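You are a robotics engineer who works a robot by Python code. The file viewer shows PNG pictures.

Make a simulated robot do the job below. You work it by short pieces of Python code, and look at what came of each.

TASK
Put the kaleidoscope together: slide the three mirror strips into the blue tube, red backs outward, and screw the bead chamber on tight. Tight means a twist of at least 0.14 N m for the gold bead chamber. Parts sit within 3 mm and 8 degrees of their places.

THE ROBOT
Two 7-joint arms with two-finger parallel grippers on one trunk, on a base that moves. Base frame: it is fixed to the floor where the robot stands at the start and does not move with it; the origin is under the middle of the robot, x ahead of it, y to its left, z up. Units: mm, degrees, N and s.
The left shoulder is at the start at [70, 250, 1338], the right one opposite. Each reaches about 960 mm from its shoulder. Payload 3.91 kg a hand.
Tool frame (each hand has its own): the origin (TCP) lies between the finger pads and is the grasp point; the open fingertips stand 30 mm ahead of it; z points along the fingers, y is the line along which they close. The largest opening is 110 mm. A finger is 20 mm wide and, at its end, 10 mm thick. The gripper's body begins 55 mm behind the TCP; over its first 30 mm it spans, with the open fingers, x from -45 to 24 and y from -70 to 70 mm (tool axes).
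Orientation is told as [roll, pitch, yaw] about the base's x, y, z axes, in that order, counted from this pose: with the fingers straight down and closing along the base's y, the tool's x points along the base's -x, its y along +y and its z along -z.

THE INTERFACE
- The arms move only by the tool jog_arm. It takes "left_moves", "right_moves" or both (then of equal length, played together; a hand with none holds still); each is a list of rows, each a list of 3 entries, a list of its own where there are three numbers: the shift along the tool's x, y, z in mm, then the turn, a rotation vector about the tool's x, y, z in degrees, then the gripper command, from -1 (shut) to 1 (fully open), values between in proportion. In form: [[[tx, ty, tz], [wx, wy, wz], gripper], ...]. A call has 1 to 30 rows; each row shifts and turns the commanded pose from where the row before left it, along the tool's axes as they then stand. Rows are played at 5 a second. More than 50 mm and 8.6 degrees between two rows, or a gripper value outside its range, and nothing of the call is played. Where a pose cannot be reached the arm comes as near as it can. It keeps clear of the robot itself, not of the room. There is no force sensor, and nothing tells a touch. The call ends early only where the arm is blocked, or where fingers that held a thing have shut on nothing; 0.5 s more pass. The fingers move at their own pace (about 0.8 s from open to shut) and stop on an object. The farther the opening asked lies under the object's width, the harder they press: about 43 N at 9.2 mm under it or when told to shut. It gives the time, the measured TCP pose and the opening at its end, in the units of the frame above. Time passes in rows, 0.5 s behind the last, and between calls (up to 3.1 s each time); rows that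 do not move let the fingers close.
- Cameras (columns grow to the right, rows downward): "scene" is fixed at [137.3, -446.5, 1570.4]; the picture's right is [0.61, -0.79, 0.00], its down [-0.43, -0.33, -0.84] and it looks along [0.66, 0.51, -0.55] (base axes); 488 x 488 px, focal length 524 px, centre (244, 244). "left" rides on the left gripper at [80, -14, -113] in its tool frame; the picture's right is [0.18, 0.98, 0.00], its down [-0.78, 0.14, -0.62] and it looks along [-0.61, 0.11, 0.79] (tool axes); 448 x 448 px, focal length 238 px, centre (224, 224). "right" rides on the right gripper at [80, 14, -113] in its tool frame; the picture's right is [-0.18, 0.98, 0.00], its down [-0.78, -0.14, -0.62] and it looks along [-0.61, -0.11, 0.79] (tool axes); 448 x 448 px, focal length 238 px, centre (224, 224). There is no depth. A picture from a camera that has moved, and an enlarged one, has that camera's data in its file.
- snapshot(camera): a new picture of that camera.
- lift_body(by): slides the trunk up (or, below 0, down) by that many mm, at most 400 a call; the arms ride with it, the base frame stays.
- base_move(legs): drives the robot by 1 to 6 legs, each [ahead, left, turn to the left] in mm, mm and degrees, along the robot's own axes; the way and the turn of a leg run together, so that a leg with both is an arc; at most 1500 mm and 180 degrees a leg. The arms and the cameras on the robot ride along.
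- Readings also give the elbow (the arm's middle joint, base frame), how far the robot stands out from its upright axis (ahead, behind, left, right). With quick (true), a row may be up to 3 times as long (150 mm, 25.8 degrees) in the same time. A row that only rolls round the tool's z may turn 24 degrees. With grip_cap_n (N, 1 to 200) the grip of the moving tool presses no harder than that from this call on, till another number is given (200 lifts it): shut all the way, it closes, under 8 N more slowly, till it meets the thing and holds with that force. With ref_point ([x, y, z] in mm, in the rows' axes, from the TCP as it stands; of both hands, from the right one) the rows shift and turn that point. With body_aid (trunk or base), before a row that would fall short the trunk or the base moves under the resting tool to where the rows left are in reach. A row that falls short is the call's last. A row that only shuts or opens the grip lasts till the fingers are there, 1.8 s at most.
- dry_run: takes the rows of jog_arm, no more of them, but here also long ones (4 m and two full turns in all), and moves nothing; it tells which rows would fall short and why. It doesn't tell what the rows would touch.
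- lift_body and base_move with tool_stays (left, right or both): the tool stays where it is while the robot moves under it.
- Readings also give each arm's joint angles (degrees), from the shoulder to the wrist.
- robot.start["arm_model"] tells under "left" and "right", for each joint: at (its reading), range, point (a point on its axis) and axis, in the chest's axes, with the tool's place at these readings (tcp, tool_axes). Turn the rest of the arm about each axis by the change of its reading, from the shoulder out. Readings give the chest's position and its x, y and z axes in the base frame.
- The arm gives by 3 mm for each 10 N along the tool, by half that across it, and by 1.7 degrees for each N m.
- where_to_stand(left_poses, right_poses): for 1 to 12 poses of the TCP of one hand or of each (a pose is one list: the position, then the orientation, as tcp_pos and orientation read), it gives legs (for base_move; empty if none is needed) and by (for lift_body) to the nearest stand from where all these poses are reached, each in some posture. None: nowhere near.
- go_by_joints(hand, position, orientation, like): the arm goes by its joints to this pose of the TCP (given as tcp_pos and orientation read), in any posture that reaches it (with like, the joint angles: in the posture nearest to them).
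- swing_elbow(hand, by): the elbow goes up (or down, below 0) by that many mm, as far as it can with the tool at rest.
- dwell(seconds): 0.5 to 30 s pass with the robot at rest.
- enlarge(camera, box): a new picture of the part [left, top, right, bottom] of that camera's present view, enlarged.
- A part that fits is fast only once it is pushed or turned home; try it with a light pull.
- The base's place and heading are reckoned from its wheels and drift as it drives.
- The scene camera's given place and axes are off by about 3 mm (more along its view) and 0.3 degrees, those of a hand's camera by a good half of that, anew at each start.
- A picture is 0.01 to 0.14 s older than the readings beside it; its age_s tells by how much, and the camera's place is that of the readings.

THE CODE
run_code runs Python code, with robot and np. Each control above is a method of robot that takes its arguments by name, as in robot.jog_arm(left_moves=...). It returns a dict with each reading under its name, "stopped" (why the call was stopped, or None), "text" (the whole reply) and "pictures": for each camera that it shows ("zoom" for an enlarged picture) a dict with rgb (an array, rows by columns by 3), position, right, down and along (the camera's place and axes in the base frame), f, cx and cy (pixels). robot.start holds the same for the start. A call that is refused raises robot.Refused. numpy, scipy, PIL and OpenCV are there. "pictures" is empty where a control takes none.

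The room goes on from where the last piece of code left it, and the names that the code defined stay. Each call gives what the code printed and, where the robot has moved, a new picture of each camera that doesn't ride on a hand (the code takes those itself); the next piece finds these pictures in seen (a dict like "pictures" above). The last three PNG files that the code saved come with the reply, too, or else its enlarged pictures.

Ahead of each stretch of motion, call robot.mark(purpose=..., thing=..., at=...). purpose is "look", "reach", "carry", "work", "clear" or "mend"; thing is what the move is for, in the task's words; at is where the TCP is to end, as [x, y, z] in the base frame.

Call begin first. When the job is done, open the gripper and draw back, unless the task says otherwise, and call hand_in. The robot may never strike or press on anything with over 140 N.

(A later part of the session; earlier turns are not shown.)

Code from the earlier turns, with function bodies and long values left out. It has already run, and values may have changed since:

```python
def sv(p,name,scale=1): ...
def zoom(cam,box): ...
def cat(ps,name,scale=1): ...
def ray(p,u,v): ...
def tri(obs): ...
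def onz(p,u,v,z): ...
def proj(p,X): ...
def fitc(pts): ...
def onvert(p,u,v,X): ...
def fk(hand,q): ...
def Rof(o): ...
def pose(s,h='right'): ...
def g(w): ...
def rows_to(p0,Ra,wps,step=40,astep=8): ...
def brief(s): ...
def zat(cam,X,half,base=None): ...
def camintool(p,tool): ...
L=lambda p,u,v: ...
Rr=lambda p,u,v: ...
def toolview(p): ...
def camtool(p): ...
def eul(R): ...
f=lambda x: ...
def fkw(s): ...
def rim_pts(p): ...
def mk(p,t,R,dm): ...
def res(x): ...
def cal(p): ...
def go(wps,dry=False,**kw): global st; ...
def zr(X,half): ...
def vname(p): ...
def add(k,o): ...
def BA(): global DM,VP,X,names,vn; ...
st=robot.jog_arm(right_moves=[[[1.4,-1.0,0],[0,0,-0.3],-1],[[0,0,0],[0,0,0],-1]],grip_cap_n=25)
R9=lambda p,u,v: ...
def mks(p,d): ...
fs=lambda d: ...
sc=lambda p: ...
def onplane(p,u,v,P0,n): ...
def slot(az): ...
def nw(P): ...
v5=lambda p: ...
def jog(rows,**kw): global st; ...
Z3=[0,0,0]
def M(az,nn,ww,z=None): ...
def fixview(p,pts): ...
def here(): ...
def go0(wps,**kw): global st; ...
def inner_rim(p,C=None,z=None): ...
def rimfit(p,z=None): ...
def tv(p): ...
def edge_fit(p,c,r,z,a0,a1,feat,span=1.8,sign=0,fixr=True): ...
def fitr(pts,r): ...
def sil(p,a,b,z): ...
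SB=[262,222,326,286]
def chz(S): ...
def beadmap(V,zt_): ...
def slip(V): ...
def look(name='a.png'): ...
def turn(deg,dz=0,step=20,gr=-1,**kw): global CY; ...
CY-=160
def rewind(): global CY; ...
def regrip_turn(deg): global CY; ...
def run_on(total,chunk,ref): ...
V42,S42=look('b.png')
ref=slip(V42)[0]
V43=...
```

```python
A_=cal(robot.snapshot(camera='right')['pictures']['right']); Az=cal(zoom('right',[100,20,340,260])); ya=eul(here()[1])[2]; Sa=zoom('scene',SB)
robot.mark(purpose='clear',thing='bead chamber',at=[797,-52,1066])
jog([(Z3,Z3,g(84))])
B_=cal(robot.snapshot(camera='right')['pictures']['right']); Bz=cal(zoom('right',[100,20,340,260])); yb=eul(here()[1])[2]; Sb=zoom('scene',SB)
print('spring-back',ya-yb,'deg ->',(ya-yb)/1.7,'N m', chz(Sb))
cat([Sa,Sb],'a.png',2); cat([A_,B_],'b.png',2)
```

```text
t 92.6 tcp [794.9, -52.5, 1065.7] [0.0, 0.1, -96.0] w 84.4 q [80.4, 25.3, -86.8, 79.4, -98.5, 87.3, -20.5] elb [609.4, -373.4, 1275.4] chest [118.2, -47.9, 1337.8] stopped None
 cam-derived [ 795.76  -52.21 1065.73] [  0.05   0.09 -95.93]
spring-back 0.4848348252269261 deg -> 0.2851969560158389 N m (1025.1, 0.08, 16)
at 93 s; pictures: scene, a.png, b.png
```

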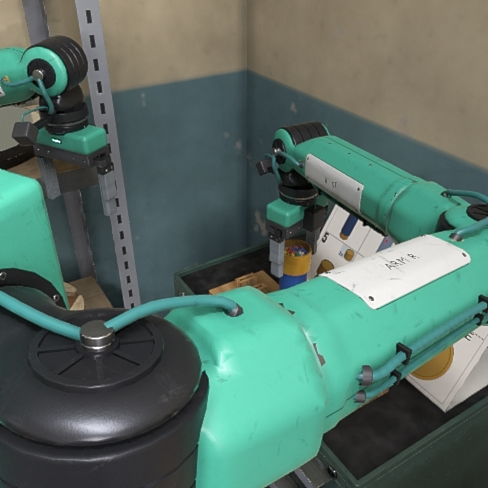

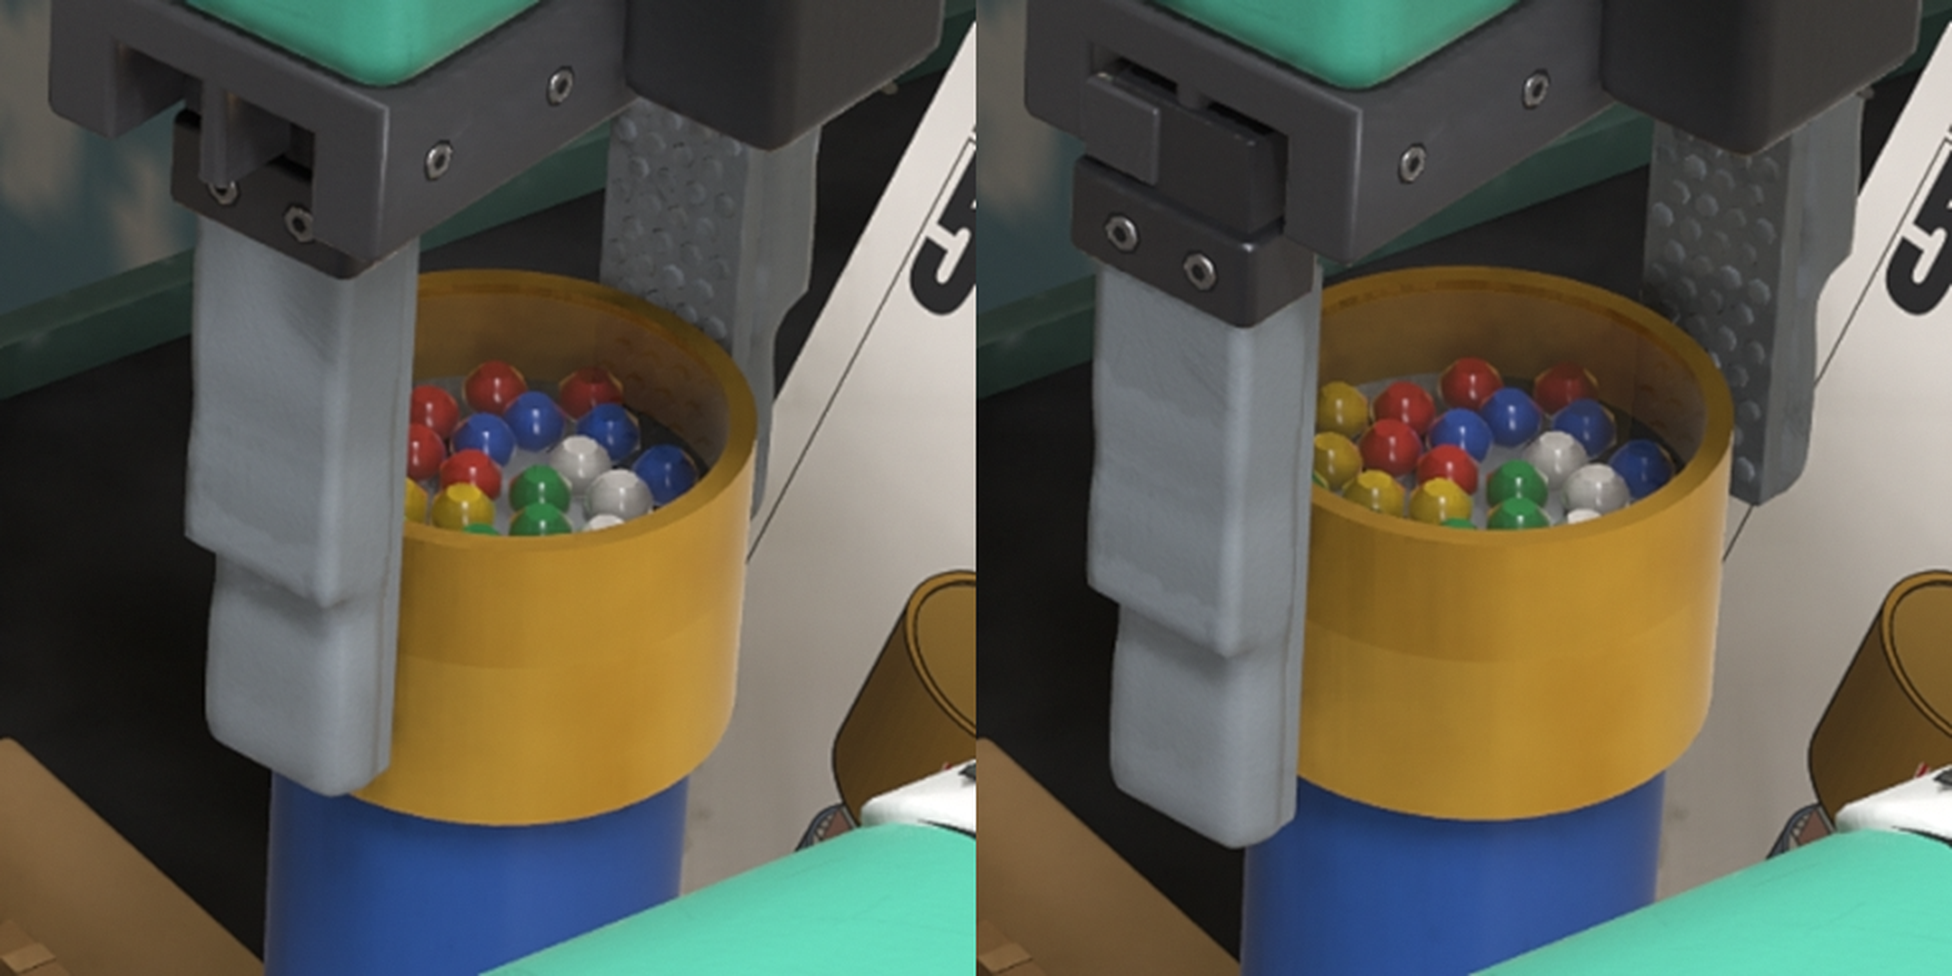

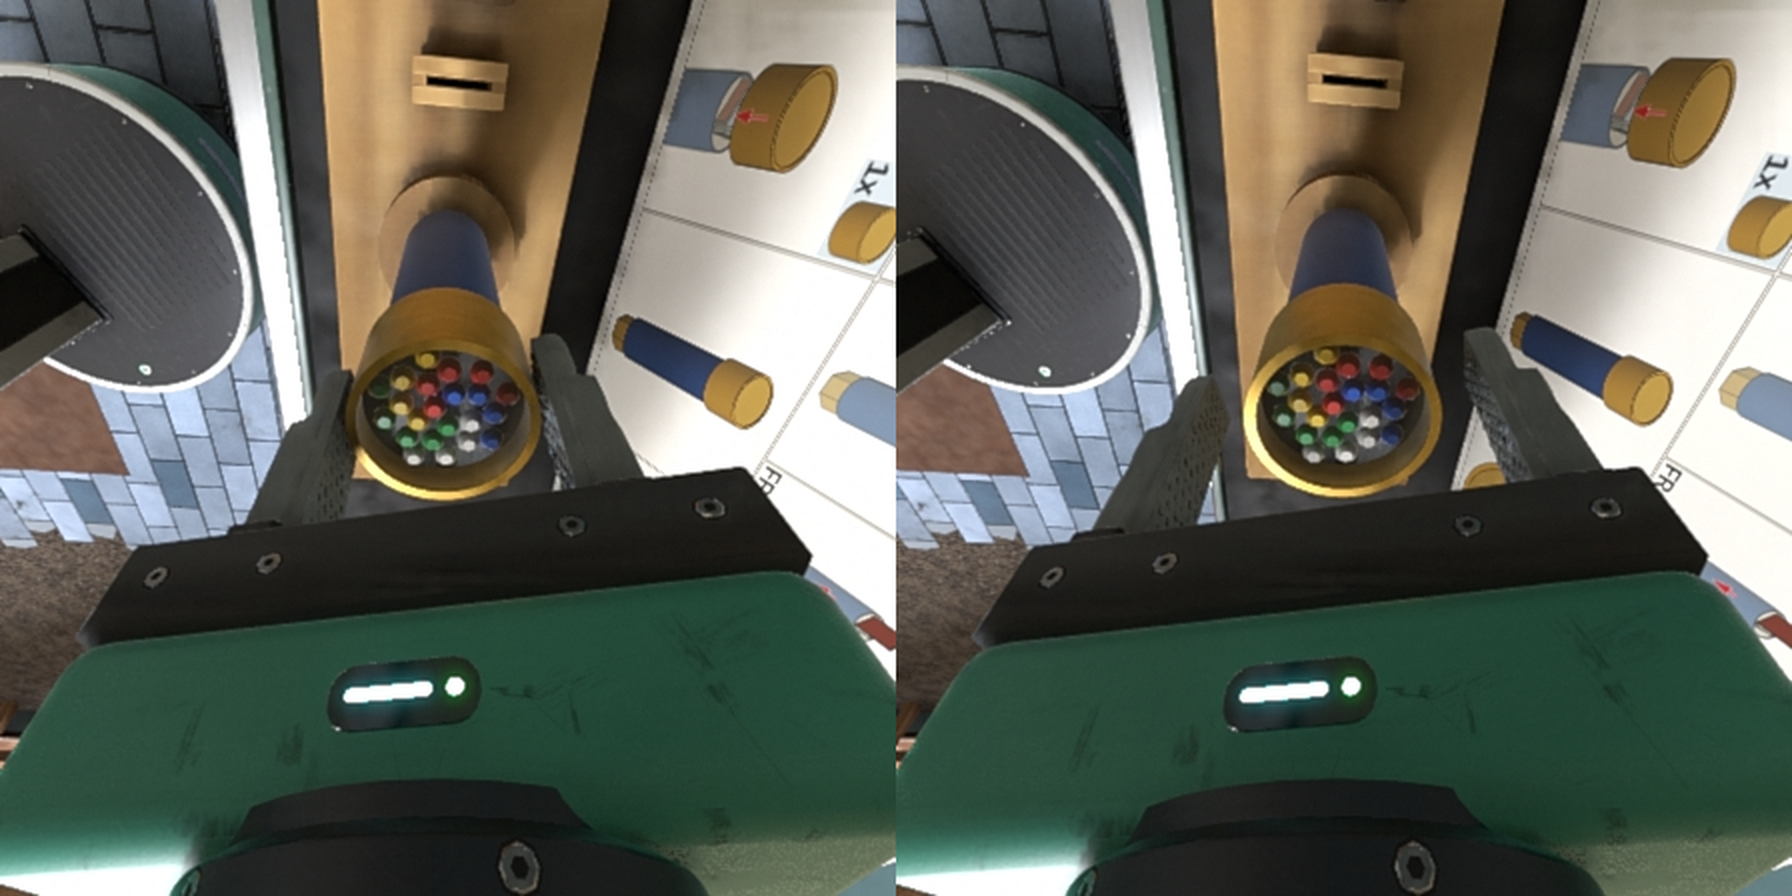

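```python
robot.mark(purpose='work',thing='bead chamber',at=[797,-52,1066])
jog([([0.3,0.4,0],Z3,g(66)),(Z3,Z3,-1)]+[(Z3,[0,0,4],-1)]*3,grip_cap_n=14); CY-=12
print('lag',round((eul(here()[1])[2]-CY+180)%360-180,2))
V44,S44=look()
cat([Sb,S44],'b.png',2)
```

```text
t 95.8 tcp [796.6, -52.8, 1065.5] [0.0, 0.0, -107.8] w 57.8 q [80.1, 25.0, -86.3, 79.1, -98.9, 87.7, -8.8] elb [607.3, -373.0, 1277.4] chest [118.3, -48.2, 1337.8] stopped None
 cam-derived [ 797.45  -52.31 1065.7 ] [   0.06    0.03 -107.75]
lag 0.25
  chamber bottom z (1025.1, 0.05, 17)  in hand (turn, top z, score) (-149.5, -2.5, 0.82)
at 96 s; pictures: scene, a.png, b.png
```

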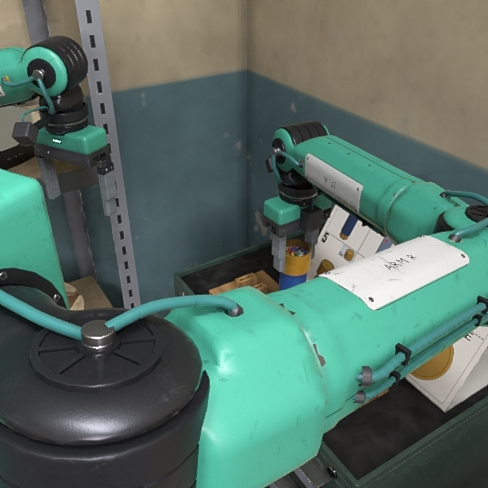

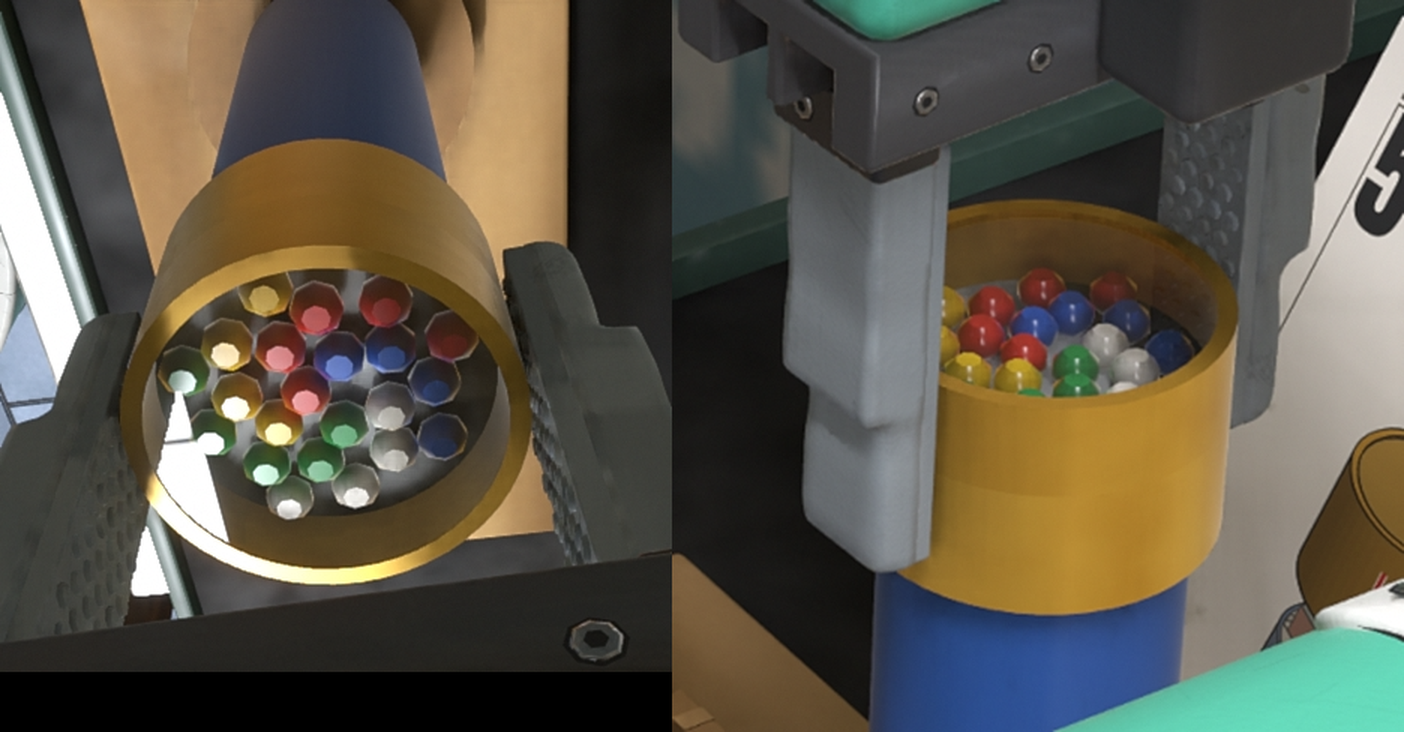

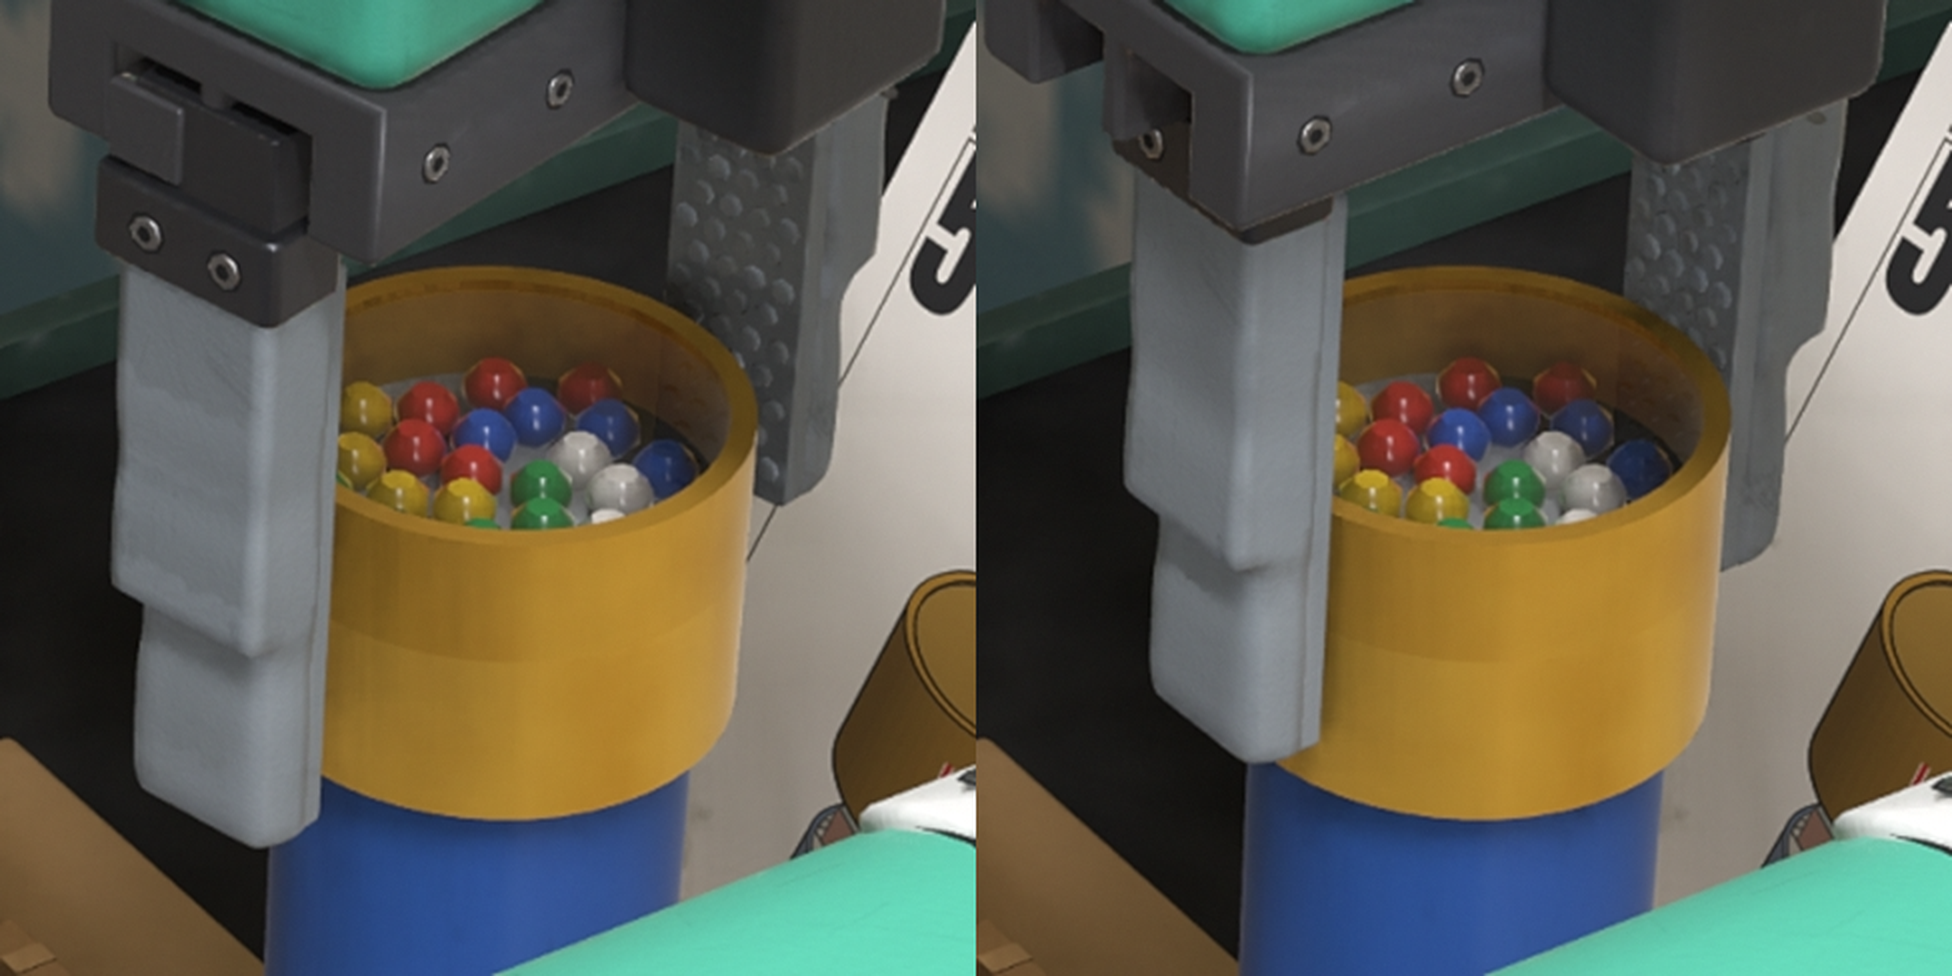

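```python
robot.mark(purpose='work',thing='bead chamber',at=[797,-52,1066])
turn(5,step=2.5); V45,S45=look(); cat([S44,S45],'a.png',2)
```

```text
t 96.6 tcp [796.5, -52.7, 1065.5] [0.0, 0.0, -112.0] w 58.0 q [80.0, 25.1, -86.1, 79.2, -99.0, 87.8, -4.6] elb [608.4, -373.3, 1274.4] chest [118.5, -47.9, 1337.8] stopped None
 cam-derived [ 797.02  -52.8  1065.47] [   0.1    -0.03 -111.93]
  commanded yaw -113.0 lag 1.07
  chamber bottom z (1024.95, 0.05, 17)  in hand (turn, top z, score) (-153.5, -2.25, 0.77)
at 97 s; pictures: scene, a.png
```

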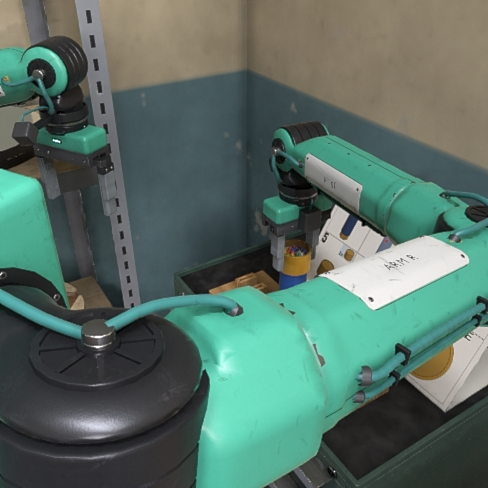

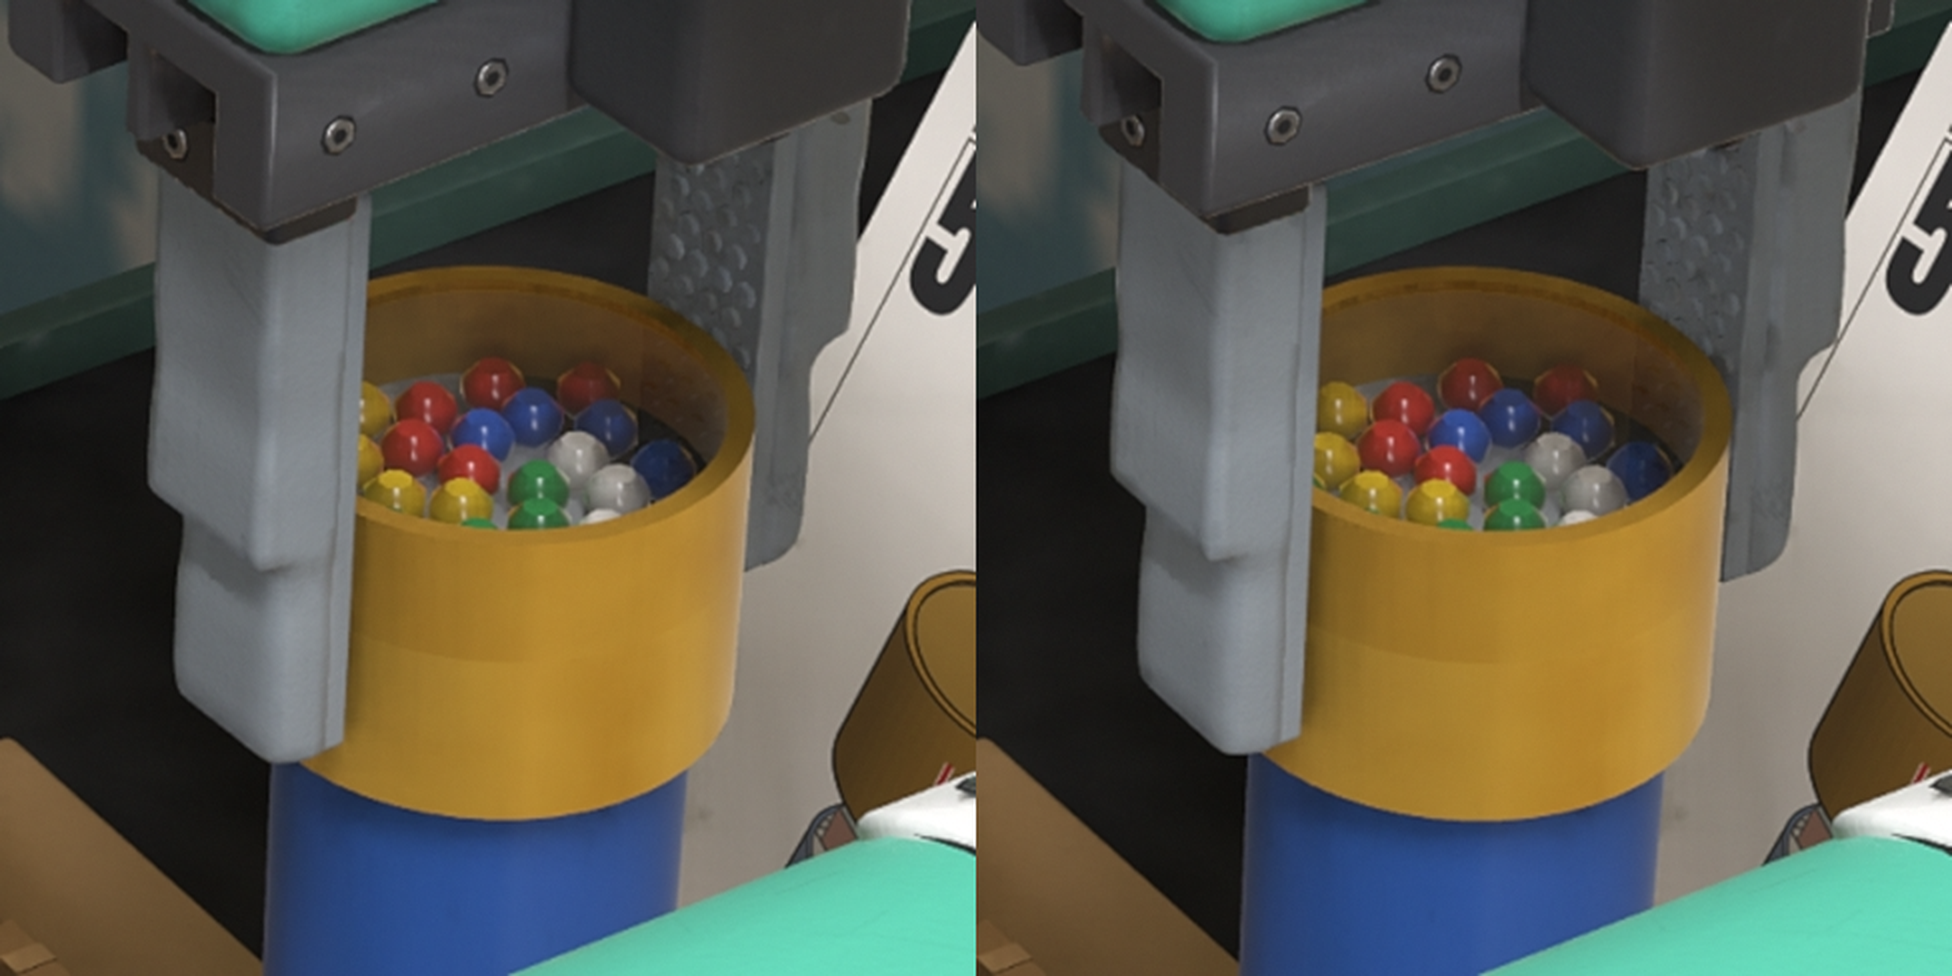

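```python
robot.mark(purpose='clear',thing='bead chamber',at=[760,-130,1210])
t,R=here()
go0([(t,[0,0,eul(R)[2]],1),(t+[0,0,60],[0,0,-108],1,30),([760,-130,1210],[0,0,-85],1,40)])
F1=zoom('scene',[240,220,350,330]); F2=cal(robot.snapshot(camera='right')['pictures']['right']); F3=zoom('left',[0,130,130,260]); S46=zoom('scene',SB)
print(chz(S46)); cat([F1,S46],'a.png',2); cat([F2,F3],'b.png',2)
```

```text
t 99.0 tcp [756.4, -126.8, 1208.3] [0.2, -0.1, -86.1] w 109.3 q [89.9, 37.2, -80.3, 94.1, -89.9, 99.4, -27.7] elb [583.3, -455.2, 1342.9] chest [118.3, -48.1, 1337.8] stopped None
 est [ 757.75 -126.42 1209.03] [  0.23  -0.1  -86.02] miss [-2.25  3.58 -0.97]
(1025.05, 0.05, 17)
at 99 s; pictures: scene, a.png, b.png
```

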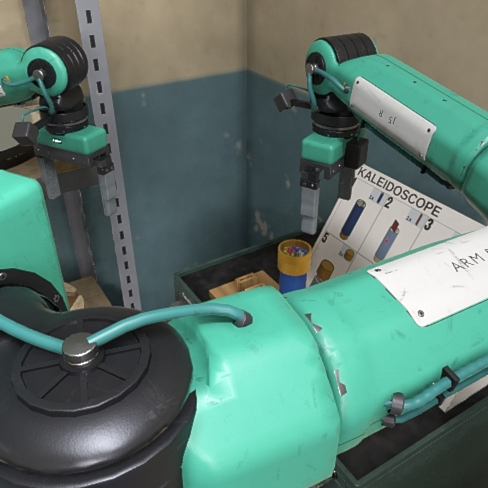

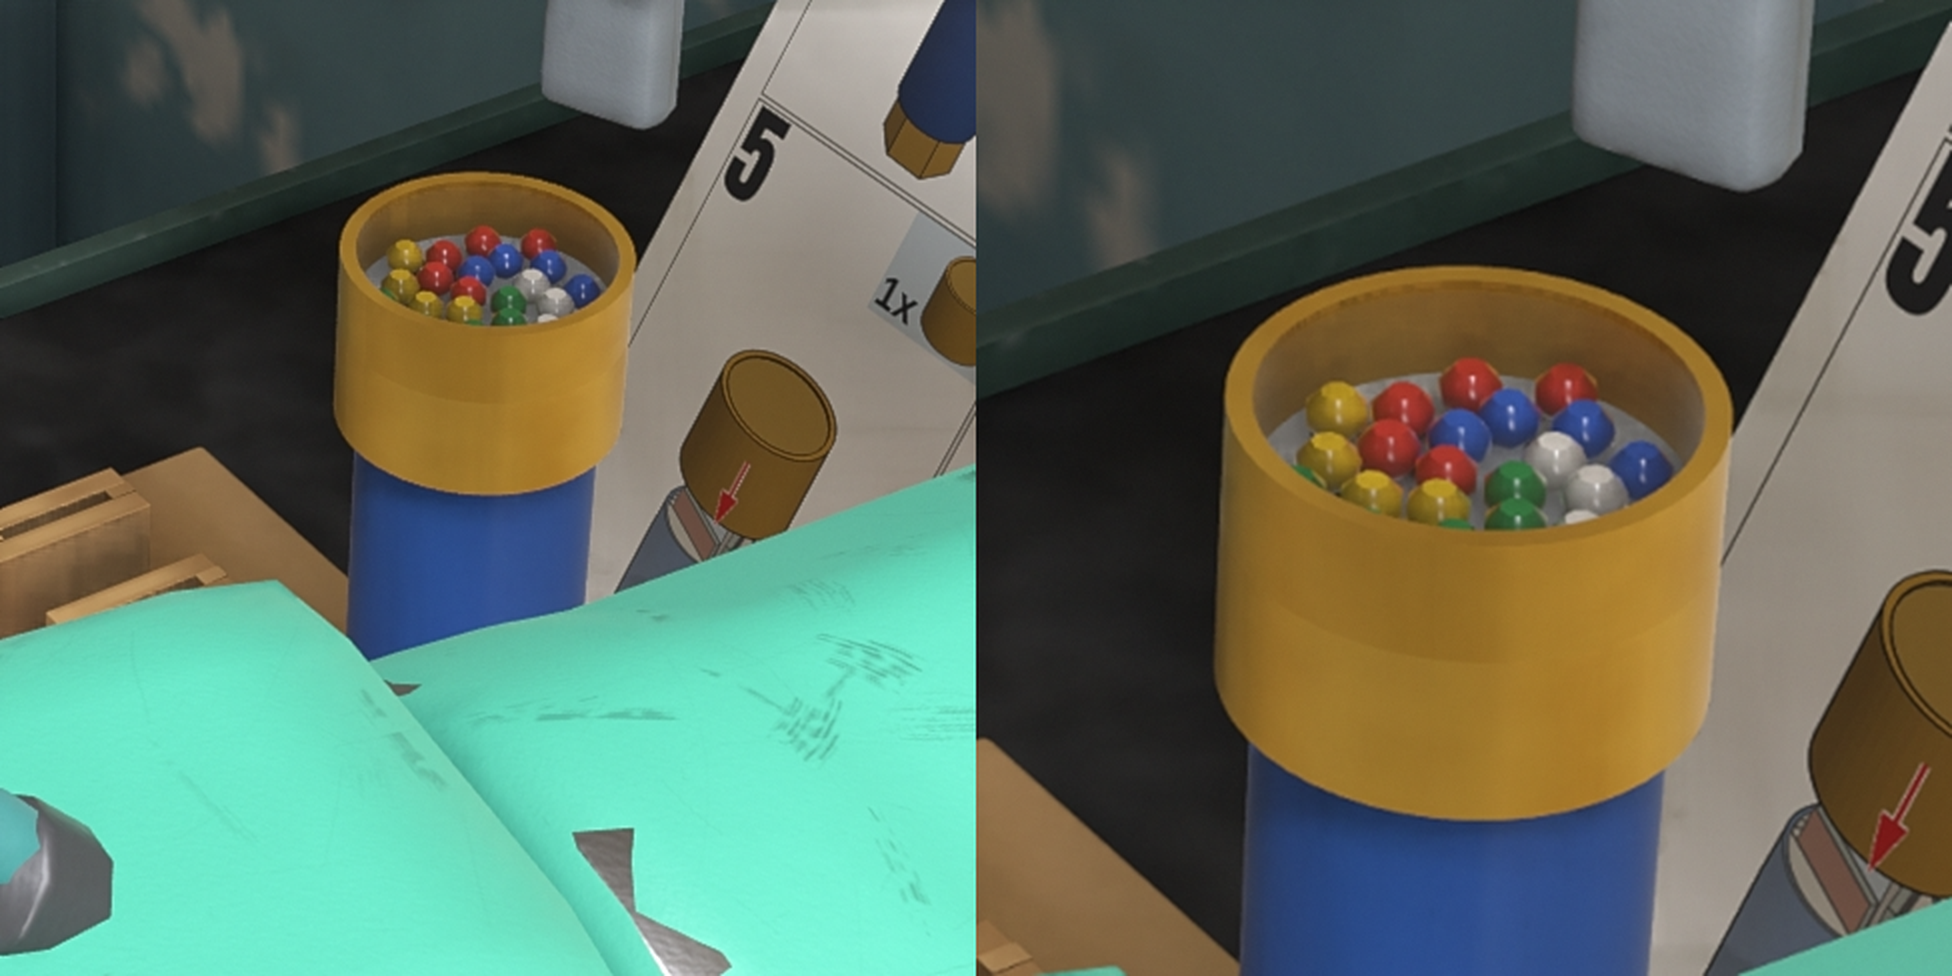

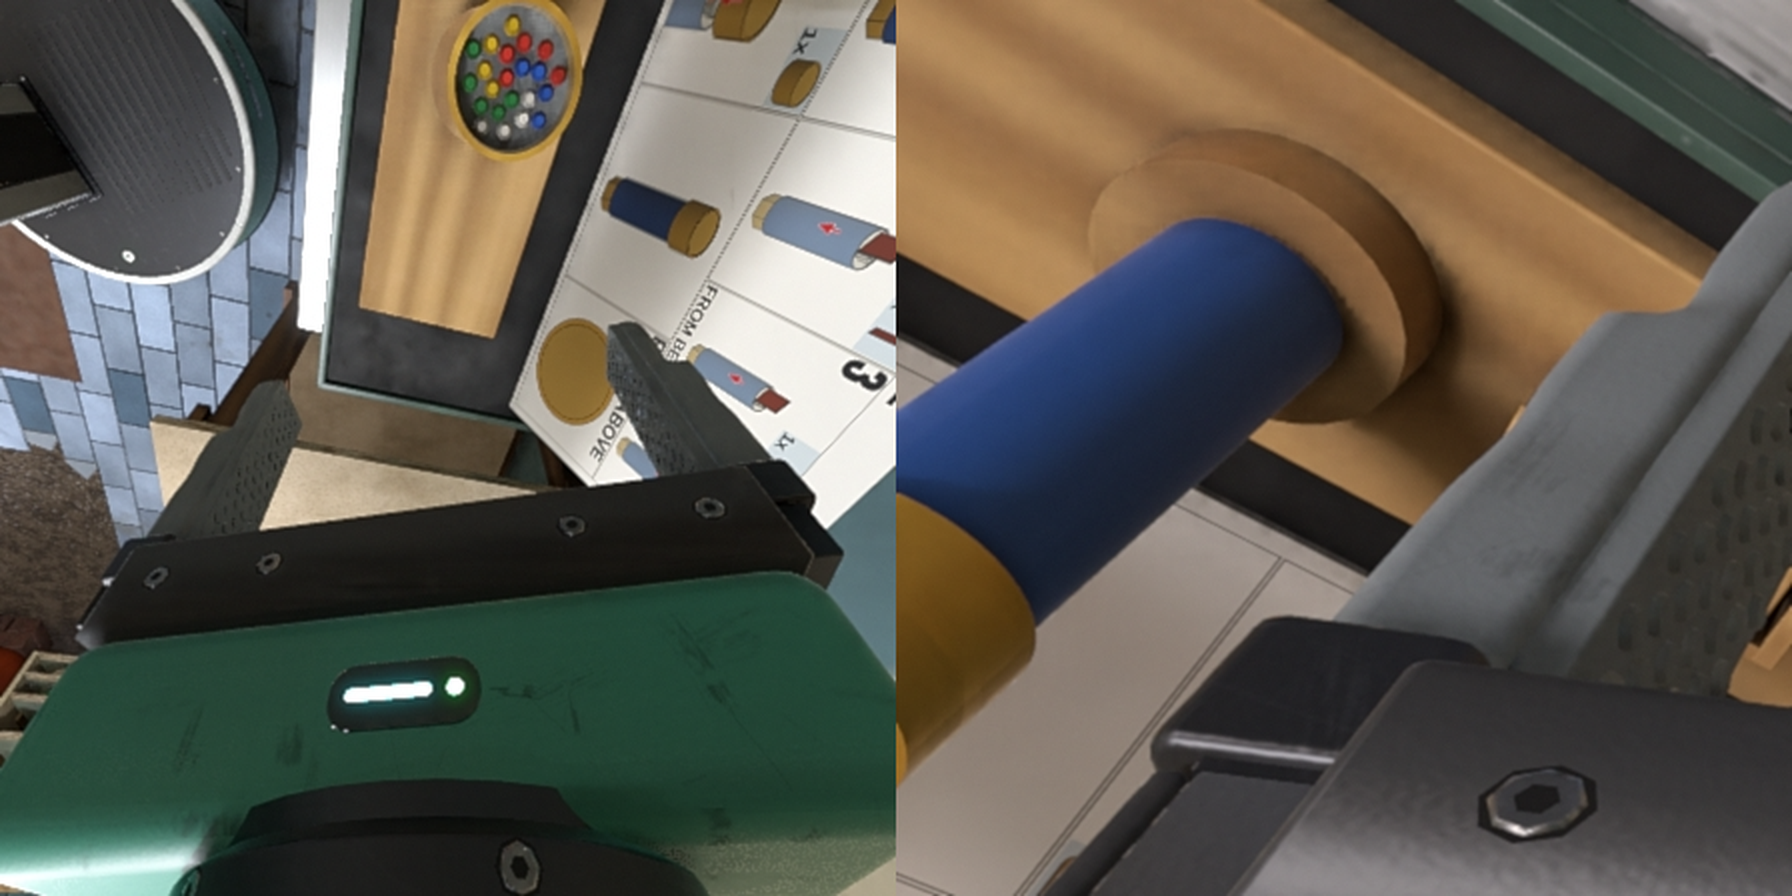

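Request:
hand_in()

```text
Handed in.
```

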